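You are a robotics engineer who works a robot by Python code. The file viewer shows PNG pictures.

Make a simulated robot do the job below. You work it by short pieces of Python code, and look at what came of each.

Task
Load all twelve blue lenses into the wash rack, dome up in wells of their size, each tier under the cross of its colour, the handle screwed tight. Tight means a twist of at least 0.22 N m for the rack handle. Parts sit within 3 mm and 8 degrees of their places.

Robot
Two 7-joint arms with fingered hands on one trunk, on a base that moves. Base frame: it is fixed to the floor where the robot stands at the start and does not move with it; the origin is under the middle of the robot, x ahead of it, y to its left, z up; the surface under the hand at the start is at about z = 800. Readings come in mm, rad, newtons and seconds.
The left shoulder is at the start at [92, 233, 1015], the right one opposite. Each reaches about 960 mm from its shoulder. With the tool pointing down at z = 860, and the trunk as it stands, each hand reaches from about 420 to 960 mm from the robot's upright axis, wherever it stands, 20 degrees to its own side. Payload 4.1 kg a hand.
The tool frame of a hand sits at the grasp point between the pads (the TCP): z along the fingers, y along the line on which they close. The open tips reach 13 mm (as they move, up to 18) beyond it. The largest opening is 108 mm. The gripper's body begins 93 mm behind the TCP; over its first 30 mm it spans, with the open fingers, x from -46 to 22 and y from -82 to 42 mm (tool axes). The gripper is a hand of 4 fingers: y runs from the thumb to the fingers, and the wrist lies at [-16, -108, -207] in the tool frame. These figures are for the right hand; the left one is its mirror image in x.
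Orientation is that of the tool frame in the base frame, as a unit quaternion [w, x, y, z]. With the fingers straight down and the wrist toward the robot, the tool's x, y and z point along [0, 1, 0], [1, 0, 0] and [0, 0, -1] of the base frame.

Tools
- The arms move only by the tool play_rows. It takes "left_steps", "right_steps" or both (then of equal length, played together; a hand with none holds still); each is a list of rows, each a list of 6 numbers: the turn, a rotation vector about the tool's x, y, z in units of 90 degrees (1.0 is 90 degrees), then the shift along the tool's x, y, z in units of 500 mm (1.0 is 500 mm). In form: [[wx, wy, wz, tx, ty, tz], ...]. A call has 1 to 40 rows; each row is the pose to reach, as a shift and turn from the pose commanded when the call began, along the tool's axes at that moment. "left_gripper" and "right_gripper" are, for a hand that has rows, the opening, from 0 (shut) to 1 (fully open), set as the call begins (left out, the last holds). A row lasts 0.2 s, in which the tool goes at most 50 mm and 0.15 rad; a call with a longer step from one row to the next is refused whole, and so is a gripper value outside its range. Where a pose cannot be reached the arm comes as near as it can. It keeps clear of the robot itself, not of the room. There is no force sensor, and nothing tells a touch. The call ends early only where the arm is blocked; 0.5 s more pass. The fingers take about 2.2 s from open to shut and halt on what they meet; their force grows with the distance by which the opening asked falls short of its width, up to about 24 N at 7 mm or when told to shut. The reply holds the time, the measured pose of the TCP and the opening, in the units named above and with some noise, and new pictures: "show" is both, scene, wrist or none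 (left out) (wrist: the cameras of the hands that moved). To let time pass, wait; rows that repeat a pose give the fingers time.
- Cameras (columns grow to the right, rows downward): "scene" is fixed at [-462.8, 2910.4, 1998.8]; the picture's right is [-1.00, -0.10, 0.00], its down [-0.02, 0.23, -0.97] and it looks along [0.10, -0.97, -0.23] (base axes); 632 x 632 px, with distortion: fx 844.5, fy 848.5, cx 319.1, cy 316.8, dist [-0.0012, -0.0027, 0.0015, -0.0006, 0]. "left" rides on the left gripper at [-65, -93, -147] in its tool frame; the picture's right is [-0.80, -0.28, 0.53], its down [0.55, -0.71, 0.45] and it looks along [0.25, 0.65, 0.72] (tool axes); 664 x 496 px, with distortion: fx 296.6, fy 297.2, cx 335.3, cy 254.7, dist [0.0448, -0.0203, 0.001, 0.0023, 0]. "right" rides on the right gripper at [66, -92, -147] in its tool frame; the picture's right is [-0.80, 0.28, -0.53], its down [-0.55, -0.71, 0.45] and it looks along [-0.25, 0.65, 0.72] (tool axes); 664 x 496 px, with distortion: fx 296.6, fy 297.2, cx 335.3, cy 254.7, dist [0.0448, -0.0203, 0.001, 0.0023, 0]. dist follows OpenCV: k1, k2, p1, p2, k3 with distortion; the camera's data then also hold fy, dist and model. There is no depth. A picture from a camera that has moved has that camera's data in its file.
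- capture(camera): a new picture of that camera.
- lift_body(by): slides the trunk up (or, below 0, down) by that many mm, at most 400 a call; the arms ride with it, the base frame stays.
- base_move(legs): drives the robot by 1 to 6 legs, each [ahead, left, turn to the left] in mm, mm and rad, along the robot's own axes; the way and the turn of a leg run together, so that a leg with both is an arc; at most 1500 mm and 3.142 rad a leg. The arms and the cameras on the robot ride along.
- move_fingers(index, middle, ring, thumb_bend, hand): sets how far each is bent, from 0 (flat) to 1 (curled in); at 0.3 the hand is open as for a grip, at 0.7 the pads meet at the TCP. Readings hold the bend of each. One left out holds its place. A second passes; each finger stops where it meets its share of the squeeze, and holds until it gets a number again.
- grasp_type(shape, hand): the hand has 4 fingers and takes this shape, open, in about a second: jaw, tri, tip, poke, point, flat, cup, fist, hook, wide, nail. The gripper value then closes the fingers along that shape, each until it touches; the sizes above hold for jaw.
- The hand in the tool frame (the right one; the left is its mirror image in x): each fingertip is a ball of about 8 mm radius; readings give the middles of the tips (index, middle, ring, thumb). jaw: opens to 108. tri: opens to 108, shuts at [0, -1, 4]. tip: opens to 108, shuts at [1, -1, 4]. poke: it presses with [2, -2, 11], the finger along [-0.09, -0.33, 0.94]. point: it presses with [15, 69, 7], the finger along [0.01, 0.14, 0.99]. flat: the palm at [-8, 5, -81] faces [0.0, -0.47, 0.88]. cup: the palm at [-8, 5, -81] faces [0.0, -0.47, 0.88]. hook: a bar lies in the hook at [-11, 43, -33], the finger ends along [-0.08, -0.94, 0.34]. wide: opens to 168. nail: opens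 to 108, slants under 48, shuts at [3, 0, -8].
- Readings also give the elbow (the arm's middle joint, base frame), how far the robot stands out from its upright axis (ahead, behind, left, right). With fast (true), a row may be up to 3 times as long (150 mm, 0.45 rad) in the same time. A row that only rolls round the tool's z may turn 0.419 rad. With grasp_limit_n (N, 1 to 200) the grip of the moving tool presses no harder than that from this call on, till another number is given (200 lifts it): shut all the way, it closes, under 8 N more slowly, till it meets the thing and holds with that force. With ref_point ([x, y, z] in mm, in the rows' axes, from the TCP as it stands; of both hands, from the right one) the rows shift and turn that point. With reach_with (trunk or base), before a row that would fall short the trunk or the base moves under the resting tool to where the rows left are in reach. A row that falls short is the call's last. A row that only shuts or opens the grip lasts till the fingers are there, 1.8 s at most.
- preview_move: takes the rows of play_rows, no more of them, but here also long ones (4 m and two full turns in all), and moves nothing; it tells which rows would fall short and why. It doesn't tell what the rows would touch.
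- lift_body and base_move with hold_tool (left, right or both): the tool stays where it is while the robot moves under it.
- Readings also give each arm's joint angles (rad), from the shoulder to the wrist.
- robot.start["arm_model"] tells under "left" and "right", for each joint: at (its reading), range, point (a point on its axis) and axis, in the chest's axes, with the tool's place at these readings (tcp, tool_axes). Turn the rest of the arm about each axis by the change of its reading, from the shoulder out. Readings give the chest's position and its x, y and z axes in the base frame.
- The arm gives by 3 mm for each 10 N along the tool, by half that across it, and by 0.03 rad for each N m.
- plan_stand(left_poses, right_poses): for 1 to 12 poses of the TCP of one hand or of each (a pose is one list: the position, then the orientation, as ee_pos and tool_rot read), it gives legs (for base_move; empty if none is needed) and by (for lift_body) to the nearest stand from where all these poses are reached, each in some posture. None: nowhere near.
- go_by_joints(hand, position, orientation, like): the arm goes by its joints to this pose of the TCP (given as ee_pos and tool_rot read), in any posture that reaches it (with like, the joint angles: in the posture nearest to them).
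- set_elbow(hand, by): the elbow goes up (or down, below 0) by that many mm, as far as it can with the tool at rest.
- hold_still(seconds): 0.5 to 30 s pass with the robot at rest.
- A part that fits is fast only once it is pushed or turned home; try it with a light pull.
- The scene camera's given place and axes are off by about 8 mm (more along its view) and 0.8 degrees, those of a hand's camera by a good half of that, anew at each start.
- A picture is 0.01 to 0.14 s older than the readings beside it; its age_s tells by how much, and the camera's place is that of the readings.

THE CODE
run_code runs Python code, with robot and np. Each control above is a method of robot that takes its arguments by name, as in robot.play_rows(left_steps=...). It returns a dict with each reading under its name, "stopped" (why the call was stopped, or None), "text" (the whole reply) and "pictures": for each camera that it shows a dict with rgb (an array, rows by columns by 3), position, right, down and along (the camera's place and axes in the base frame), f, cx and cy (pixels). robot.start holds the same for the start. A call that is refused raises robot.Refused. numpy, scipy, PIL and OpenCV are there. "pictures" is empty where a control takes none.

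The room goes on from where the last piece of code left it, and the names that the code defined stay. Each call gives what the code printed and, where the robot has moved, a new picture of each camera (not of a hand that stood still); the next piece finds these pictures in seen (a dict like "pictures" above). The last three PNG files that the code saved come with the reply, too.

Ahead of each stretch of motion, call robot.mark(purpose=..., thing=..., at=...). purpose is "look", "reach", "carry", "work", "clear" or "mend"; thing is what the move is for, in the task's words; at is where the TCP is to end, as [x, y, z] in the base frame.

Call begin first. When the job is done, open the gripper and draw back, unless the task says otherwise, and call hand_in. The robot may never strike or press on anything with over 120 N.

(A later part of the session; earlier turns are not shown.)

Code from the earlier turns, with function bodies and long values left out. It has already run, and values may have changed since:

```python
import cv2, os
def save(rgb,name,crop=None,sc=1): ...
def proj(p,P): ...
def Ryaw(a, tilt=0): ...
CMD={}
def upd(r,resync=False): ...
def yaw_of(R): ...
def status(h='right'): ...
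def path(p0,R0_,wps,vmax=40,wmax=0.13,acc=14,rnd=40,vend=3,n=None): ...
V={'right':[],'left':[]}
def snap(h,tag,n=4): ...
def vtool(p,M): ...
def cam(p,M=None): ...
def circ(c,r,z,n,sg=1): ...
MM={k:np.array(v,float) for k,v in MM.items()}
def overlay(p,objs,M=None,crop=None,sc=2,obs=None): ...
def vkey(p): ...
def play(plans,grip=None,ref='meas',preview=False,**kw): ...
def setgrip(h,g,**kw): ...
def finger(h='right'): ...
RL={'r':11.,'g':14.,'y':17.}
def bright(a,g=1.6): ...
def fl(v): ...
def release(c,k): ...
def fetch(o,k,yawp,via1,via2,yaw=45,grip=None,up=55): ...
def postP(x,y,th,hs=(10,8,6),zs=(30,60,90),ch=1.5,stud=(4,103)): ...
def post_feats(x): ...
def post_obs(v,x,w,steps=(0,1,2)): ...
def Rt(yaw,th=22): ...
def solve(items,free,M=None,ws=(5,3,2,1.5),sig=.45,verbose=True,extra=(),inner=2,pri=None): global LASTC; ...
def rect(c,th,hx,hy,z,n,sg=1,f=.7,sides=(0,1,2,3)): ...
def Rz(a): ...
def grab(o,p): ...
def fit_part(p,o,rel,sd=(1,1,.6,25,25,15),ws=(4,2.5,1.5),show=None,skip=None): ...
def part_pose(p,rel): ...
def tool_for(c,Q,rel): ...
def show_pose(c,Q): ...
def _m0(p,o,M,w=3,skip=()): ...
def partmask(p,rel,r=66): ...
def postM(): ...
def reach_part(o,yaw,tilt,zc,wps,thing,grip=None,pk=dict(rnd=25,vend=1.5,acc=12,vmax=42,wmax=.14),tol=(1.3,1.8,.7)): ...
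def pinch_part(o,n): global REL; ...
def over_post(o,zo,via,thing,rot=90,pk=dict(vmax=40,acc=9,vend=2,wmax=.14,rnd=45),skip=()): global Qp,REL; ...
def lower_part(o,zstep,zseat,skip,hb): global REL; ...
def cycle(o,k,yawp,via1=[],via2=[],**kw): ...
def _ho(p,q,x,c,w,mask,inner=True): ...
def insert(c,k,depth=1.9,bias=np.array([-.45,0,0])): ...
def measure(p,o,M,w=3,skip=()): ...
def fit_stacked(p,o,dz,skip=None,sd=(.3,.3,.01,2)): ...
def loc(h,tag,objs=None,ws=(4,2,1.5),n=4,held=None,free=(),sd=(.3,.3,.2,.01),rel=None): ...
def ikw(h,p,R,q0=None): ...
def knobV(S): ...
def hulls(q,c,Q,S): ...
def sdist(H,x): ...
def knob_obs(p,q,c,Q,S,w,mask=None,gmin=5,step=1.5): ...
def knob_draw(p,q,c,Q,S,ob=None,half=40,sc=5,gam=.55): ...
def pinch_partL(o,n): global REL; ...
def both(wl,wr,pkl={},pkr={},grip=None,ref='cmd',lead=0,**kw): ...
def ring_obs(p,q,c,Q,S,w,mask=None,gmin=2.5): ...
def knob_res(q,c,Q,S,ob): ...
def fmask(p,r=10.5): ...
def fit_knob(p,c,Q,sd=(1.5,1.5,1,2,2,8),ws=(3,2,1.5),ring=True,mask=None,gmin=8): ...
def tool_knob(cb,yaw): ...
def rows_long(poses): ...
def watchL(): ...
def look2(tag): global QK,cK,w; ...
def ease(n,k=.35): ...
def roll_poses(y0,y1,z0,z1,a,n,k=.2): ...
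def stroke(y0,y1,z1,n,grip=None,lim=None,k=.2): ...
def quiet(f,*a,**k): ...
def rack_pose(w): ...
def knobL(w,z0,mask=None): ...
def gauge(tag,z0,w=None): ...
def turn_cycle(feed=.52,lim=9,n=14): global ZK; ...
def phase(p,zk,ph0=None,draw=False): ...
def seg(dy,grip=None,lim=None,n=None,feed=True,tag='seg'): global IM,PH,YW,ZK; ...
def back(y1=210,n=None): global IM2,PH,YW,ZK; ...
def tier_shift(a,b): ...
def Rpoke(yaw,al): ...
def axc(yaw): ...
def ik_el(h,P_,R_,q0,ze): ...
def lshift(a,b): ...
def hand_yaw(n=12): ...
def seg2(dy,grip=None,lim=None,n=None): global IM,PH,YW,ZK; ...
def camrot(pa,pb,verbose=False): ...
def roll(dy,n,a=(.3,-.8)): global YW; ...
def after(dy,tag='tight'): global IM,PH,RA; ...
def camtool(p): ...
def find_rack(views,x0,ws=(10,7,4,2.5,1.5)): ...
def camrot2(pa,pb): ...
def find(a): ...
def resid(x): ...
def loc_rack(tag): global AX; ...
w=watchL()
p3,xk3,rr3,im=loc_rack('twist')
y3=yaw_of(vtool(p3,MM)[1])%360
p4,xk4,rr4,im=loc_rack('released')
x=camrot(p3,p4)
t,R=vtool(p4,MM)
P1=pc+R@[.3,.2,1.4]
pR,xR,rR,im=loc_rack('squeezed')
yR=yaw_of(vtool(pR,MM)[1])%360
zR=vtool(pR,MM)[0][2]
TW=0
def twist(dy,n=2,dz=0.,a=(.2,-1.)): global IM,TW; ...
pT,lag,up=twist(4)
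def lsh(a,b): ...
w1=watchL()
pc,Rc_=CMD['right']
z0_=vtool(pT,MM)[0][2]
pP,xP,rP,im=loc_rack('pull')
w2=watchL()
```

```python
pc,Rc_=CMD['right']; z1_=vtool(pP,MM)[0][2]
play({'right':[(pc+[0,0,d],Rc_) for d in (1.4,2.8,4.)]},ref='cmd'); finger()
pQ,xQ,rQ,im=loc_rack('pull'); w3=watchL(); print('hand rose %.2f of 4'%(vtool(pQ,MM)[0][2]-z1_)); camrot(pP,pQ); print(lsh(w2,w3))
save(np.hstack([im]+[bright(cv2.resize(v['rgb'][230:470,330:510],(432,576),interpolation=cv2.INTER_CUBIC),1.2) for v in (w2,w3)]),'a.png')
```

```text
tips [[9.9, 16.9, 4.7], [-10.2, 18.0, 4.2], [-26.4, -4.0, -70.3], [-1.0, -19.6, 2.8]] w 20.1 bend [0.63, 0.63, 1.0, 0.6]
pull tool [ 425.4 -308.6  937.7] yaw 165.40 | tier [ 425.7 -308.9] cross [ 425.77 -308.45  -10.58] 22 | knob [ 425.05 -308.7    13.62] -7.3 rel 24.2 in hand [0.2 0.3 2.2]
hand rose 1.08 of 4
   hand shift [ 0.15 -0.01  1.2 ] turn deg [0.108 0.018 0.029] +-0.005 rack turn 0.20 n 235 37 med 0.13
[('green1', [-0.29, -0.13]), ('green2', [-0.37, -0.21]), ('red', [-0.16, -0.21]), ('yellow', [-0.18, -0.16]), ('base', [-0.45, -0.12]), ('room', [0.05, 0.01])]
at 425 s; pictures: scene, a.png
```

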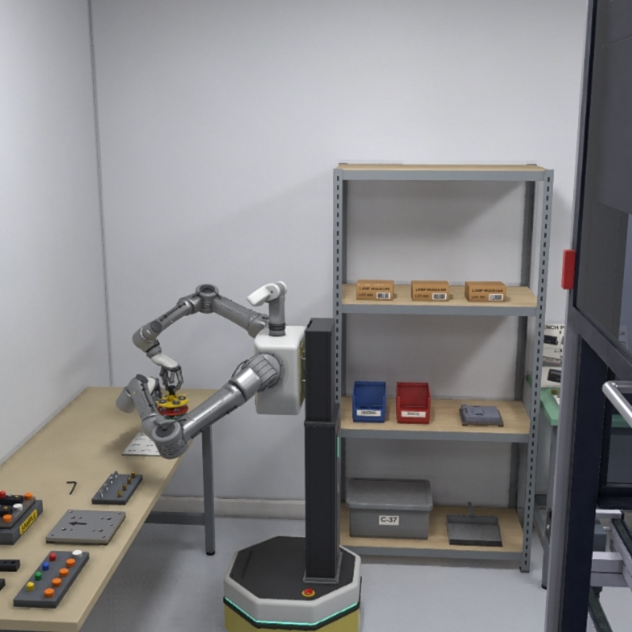

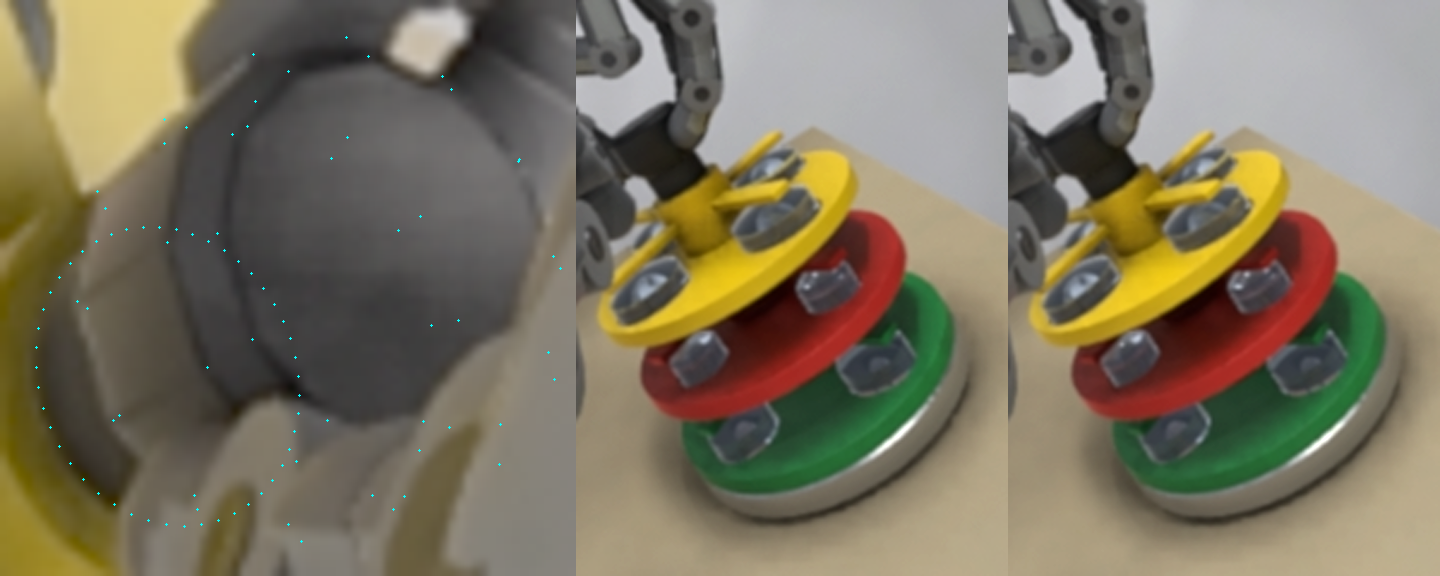

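```python
pc,Rc_=CMD['right']; FR_=np.array([470,-490,990.])
robot.mark(purpose='clear',thing='rack handle',at=fl(FR_))
play({'right':[(pc-[0,0,d],Rc_) for d in (3,6,8.5)]},ref='cmd')
setgrip('right',.62); finger()
pF,xF,rF,im=loc_rack('letgo'); w4=watchL(); print(lsh(w1,w4))
save(np.hstack([im,bright(cv2.resize(w4['rgb'][230:470,330:510],(432,576),interpolation=cv2.INTER_CUBIC),1.2)]),'a.png')
pc,Rc_=CMD['right']; pl_,Rl=CMD['left']
wr=[(pc+[0,0,60],Rc_),(pc+[20,-90,80],Ryaw(135)),(FR_,Ryaw(100))]; wl=[(pl_+[15,75,35],Rl)]
print(play({'left':path(*CMD['left'],wl),'right':path(*CMD['right'],wr,rnd=35)},None,'cmd',True))
```

```text
tips [[10.1, 40.2, 4.0], [-9.5, 41.6, 3.4], [-27.1, -6.9, -60.6], [-3.6, -42.0, 3.0]] w 66.0 bend [0.46, 0.45, 0.95, 0.45]
letgo tool [ 425.7 -307.5  935.1] yaw 165.43 | tier [ 426.9 -308.1] cross [ 426.66 -307.83  -10.04] 19 | knob [ 427.16 -307.85   11.65] -14.0 rel 21.7 in hand [-0.1 -1.5 -0.4]
[('green1', [-0.49, 0.28]), ('green2', [-0.46, -0.02]), ('red', [-0.52, 0.11]), ('yellow', [-0.39, 0.09]), ('base', [-0.26, -0.0]), ('room', [0.03, -0.04])]
every row is in reach
left fingertips at the last pose, as now bent (base frame): [[448.0, -98.0, 980.0], [468.0, -57.0, 1012.0], [486.0, -51.0, 1014.0], [452.0, -60.0, 1007.0]]
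right fingertips at the last pose, as now bent (base frame): [[454.0, -452.0, 984.0], [474.0, -447.0, 984.0], [499.0, -492.0, 1048.0], [482.0, -530.0, 984.0]]
at 428 s; pictures: scene, right, a.png
```

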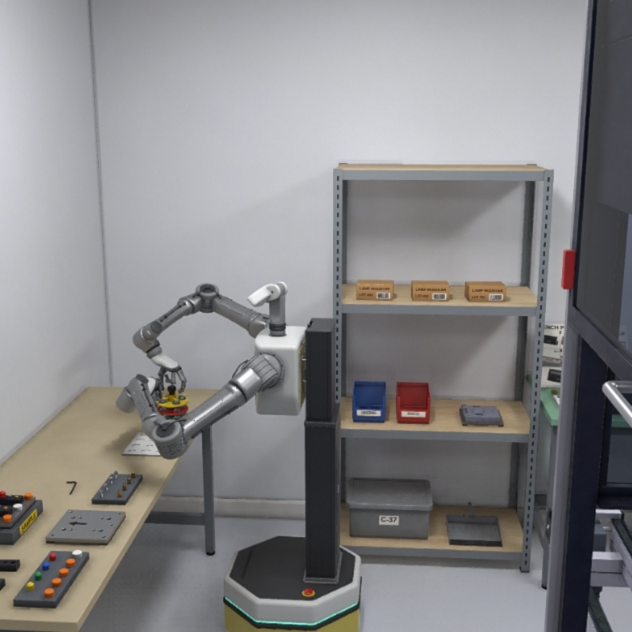

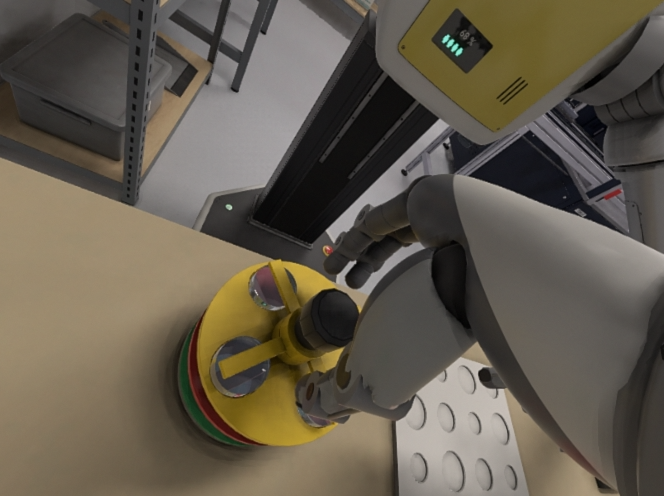

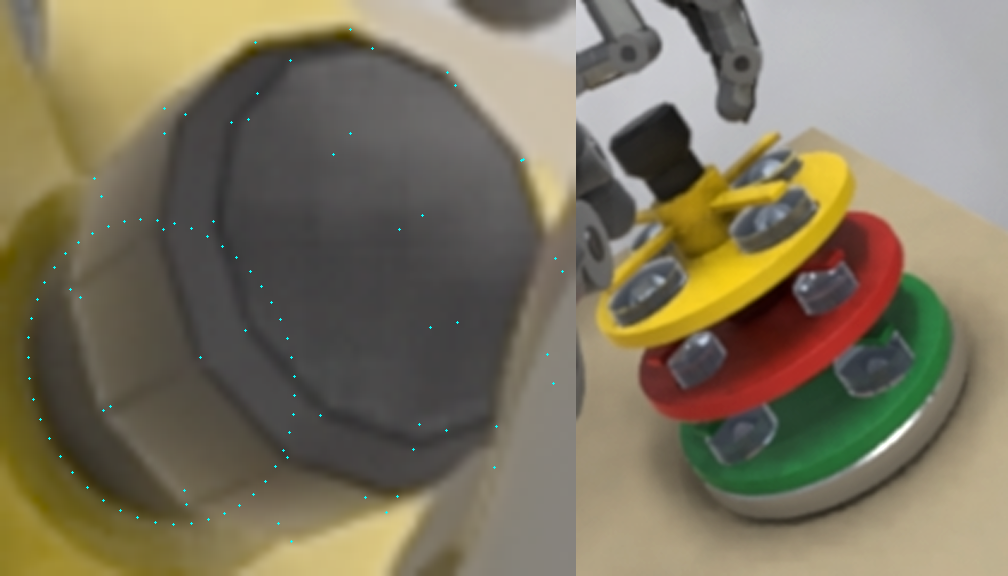

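```python
FR_=np.array([485,-520,935.]); robot.mark(purpose='clear',thing='rack handle',at=fl(FR_))
wr=[(pc+[0,0,62],Rc_),(pc+[25,-110,65],Ryaw(125)),(FR_,Ryaw(75))]; wl=[(pl_+[15,70,20],Rl)]
both(wl,wr,dict(vmax=20,acc=8,vend=2),dict(vmax=40,acc=12,vend=2,rnd=35,wmax=.14),grip={'right':1.0})
upd(robot.grasp_type(shape='jaw',hand='left')); status('left'); status('right')
pE=snap('right','end_%d'%len(V['right']),6); wE=snap('left','end_%d'%len(V['left']),6)
for v in (pE,wE): MM[vkey(v)]=np.zeros(6)
find_rack([pE,wE],MM['tier_y'],ws=(5,3,1.5)); AX=MM['tier_y'][:2].copy()
def crop_rack(v,sc=5.5):
    uv=proj(cam(v),np.vstack([circ(AX,66,z_,24)[0] for z_ in (800,905)]+[circ(AX,20,950,8)[0]])); a=np.maximum(uv.min(0).astype(int)-3,0); b=np.minimum(uv.max(0).astype(int)+3,[664,496]); return (int(a[0]),int(a[1]),int(b[0]),int(b[1]))
for v,nm in ((pE,'a.png'),(wE,'b.png')):
    cr=crop_rack(v); save(bright(v['rgb'],1.25),nm,crop=cr,sc=1200/max(cr[2]-cr[0],cr[3]-cr[1]))
```

```text
left t 433.5 pos [ 452.3 -100.   964.4] yaw -98.9 z-axis [-0.12  -0.732 -0.671] meas-cmd [ 2.3  1.1 -1.1] [ 0.002  0.002 -0.001] grip 101.8 q [ 0.75  0.9  -0.53  1.89  2.41 -0.96 -1.05]
right t 433.5 pos [ 486.8 -517.6  932.2] yaw 75.4 z-axis [-0.003  0.004 -1.   ] meas-cmd [ 1.8  2.4 -2.8] [0.004 0.003 0.007] grip 105.6 q [ 1.78  1.5  -1.9   1.81  2.47 -0.86 -1.09]
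tier [ 426.17 -308.05   -6.     78.04] [0.13 0.18 0.01 0.05] (54, np.float64(0.7035862935023474))
at 434 s; pictures: scene, right, left, a.png, b.png
```

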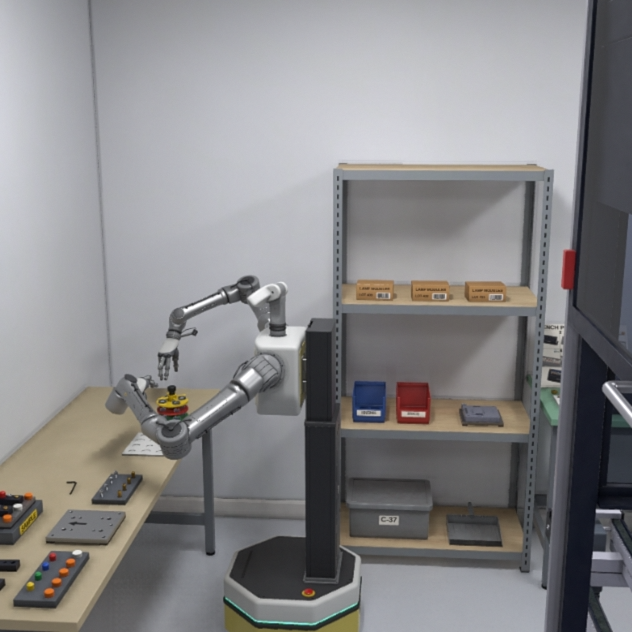

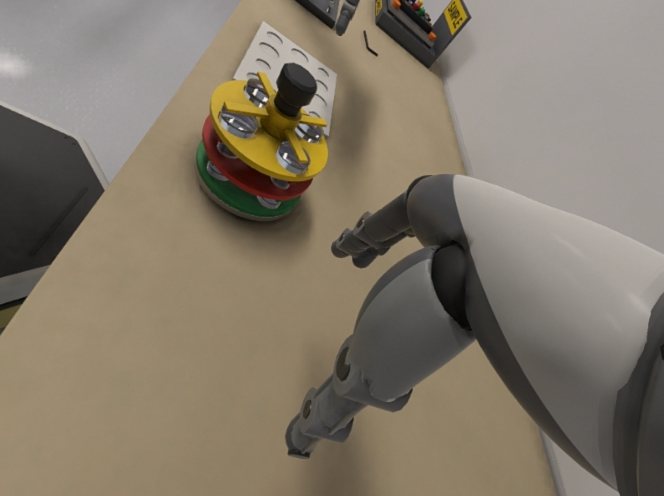

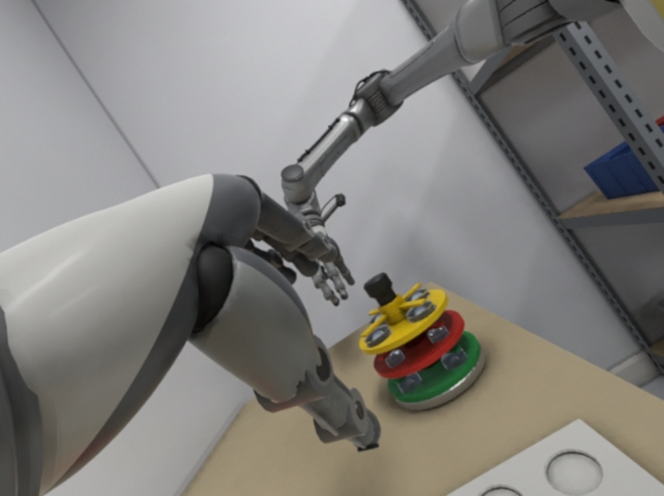

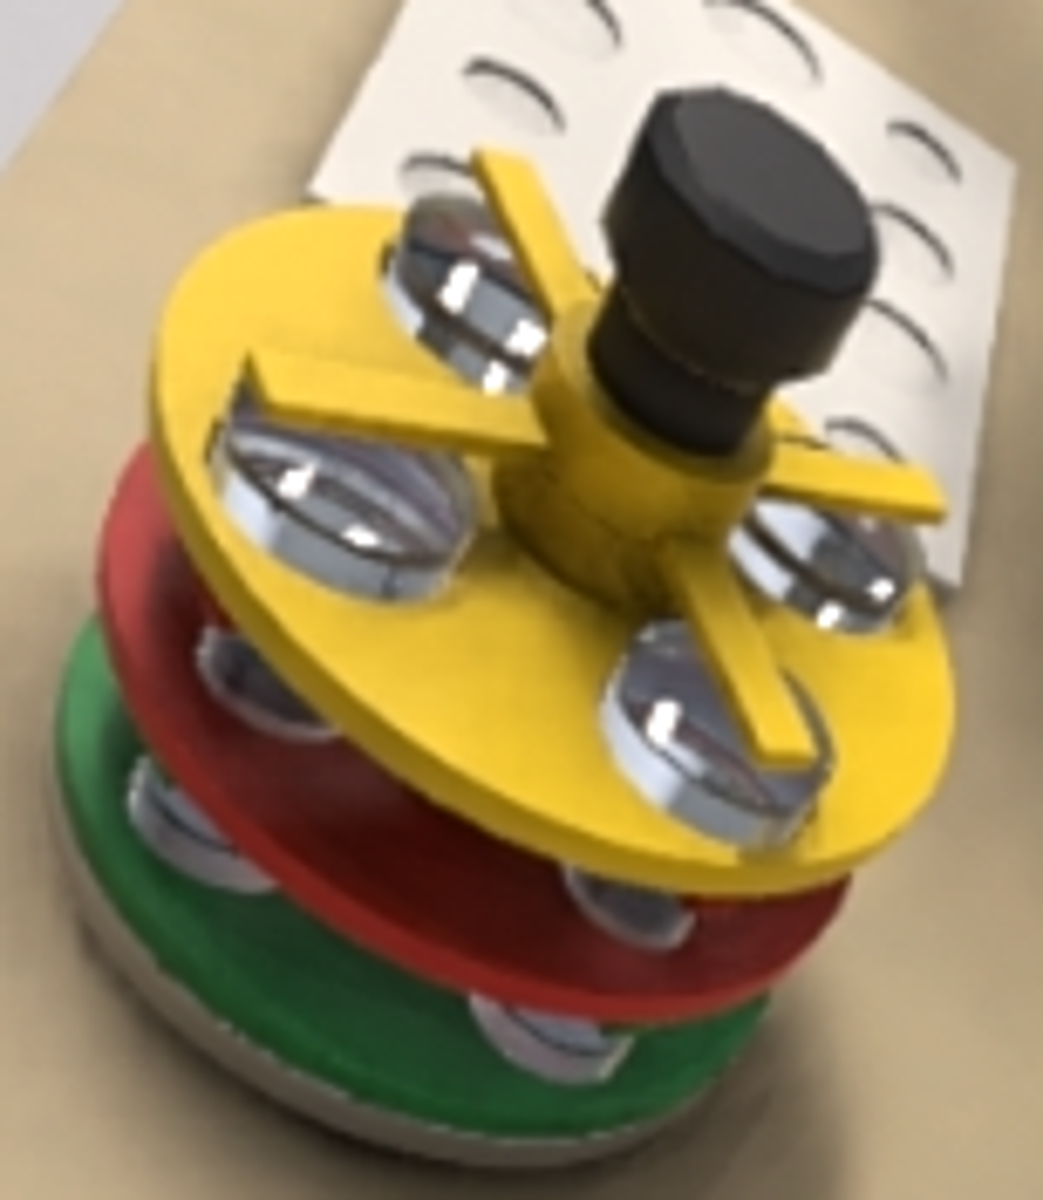

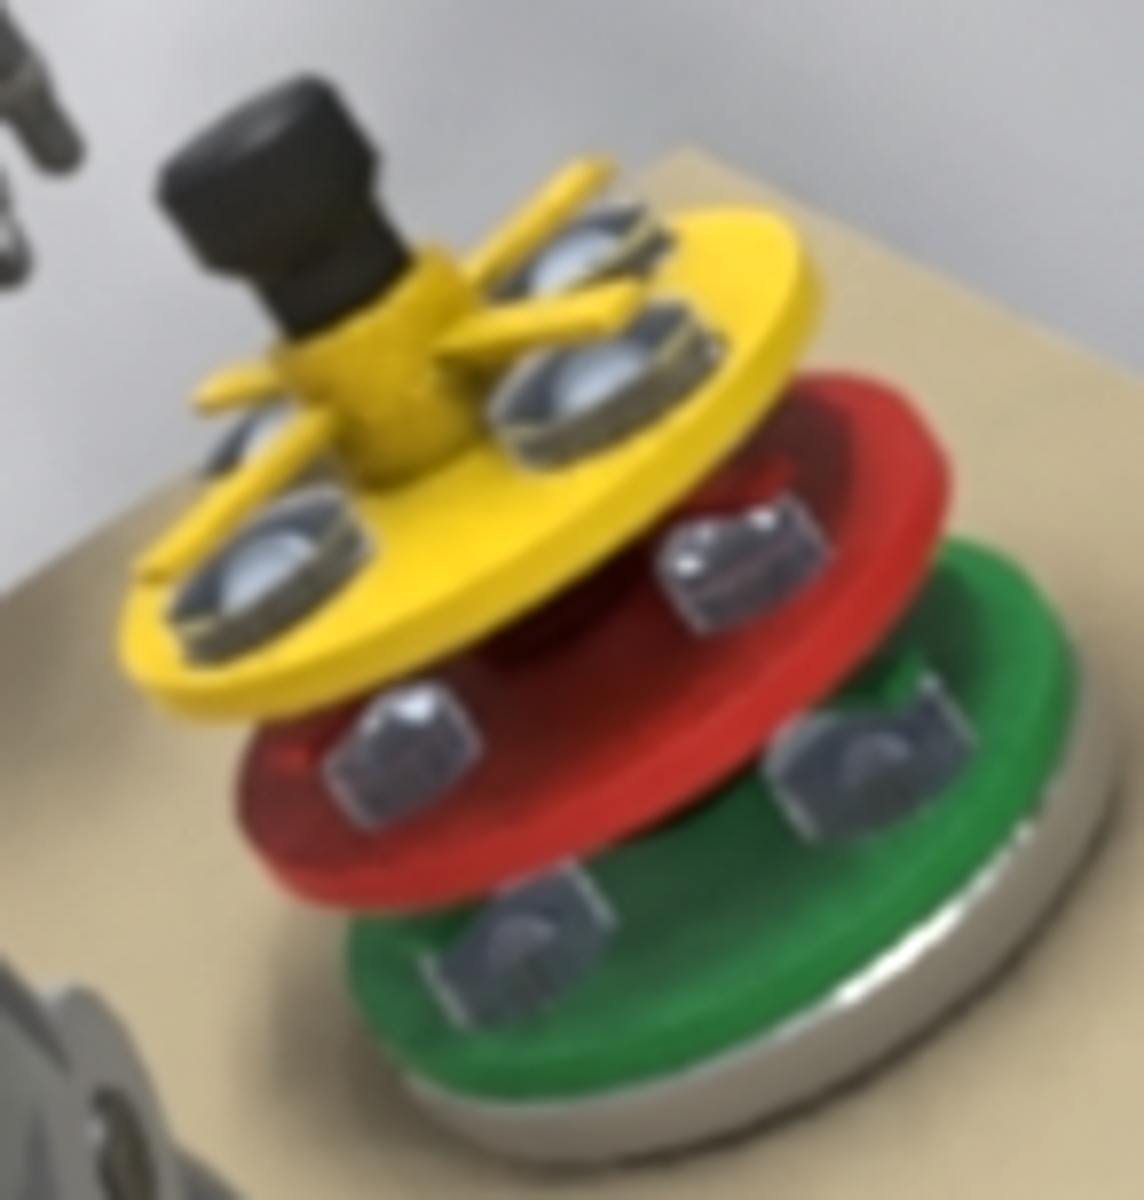

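```python
ims=[]
for v in (pE,wE):
    quiet(find_rack,[v],MM['tier_y'],ws=(4,2.5,1.5)); c_=MM['tier_y'][:2].copy(); C=[]
    for c,dz,th in (('g',12.2,-7.5),('r',45.15,-8),('y',78.1,-9)):
        for k in range(4):
            a=np.radians(th+45+90*k); ce=c_+42.4*np.array([np.cos(a),np.sin(a)])
            if c!='y' and (ce-c_)@(cam(v)['position'][:2]-c_)<0: continue
            C+=[circ(ce,RL[c],806.6+dz+h_,28)[0] for h_ in (0,7.7)]
    cr=crop_rack(v); im=bright(overlay(v,C,crop=cr,sc=1100/(cr[3]-cr[1])),1.25); ims.append(im); print(np.round(c_,1))
save(ims[0],'a.png'); save(ims[1],'b.png')
```

```text
[ 426.2 -308.3]
[ 425.5 -303.3]
at 434 s; pictures: a.png, b.png
```

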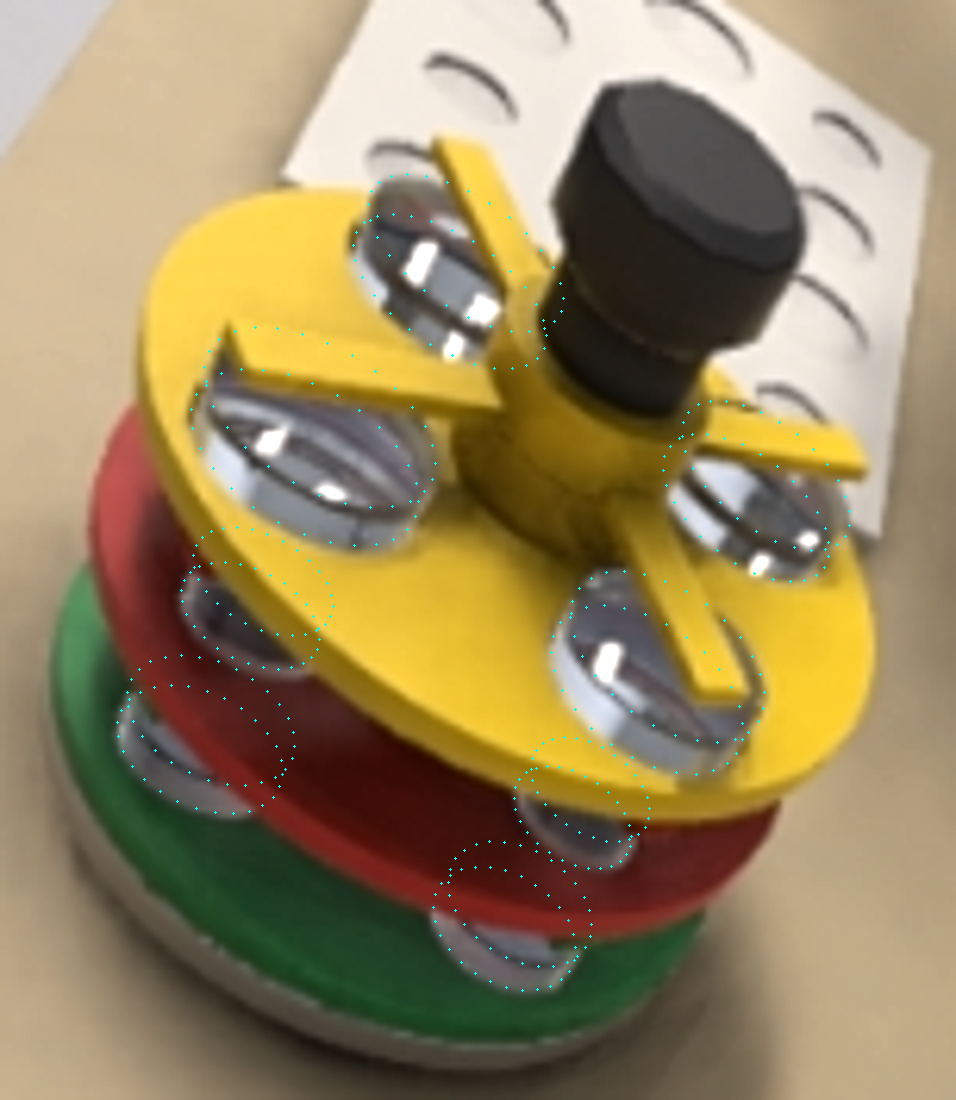

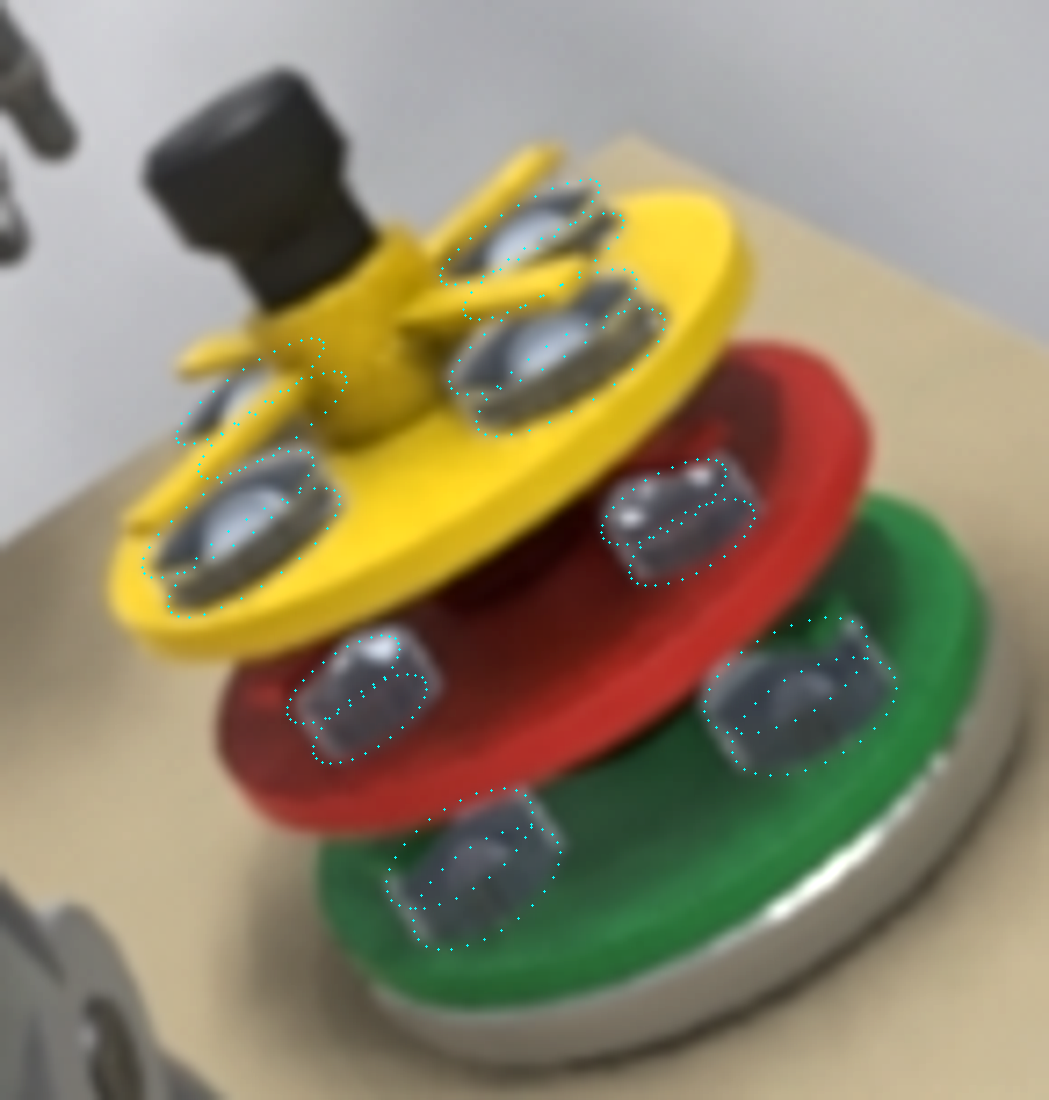

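Request:
hand_in()

```text
Handed in.
```

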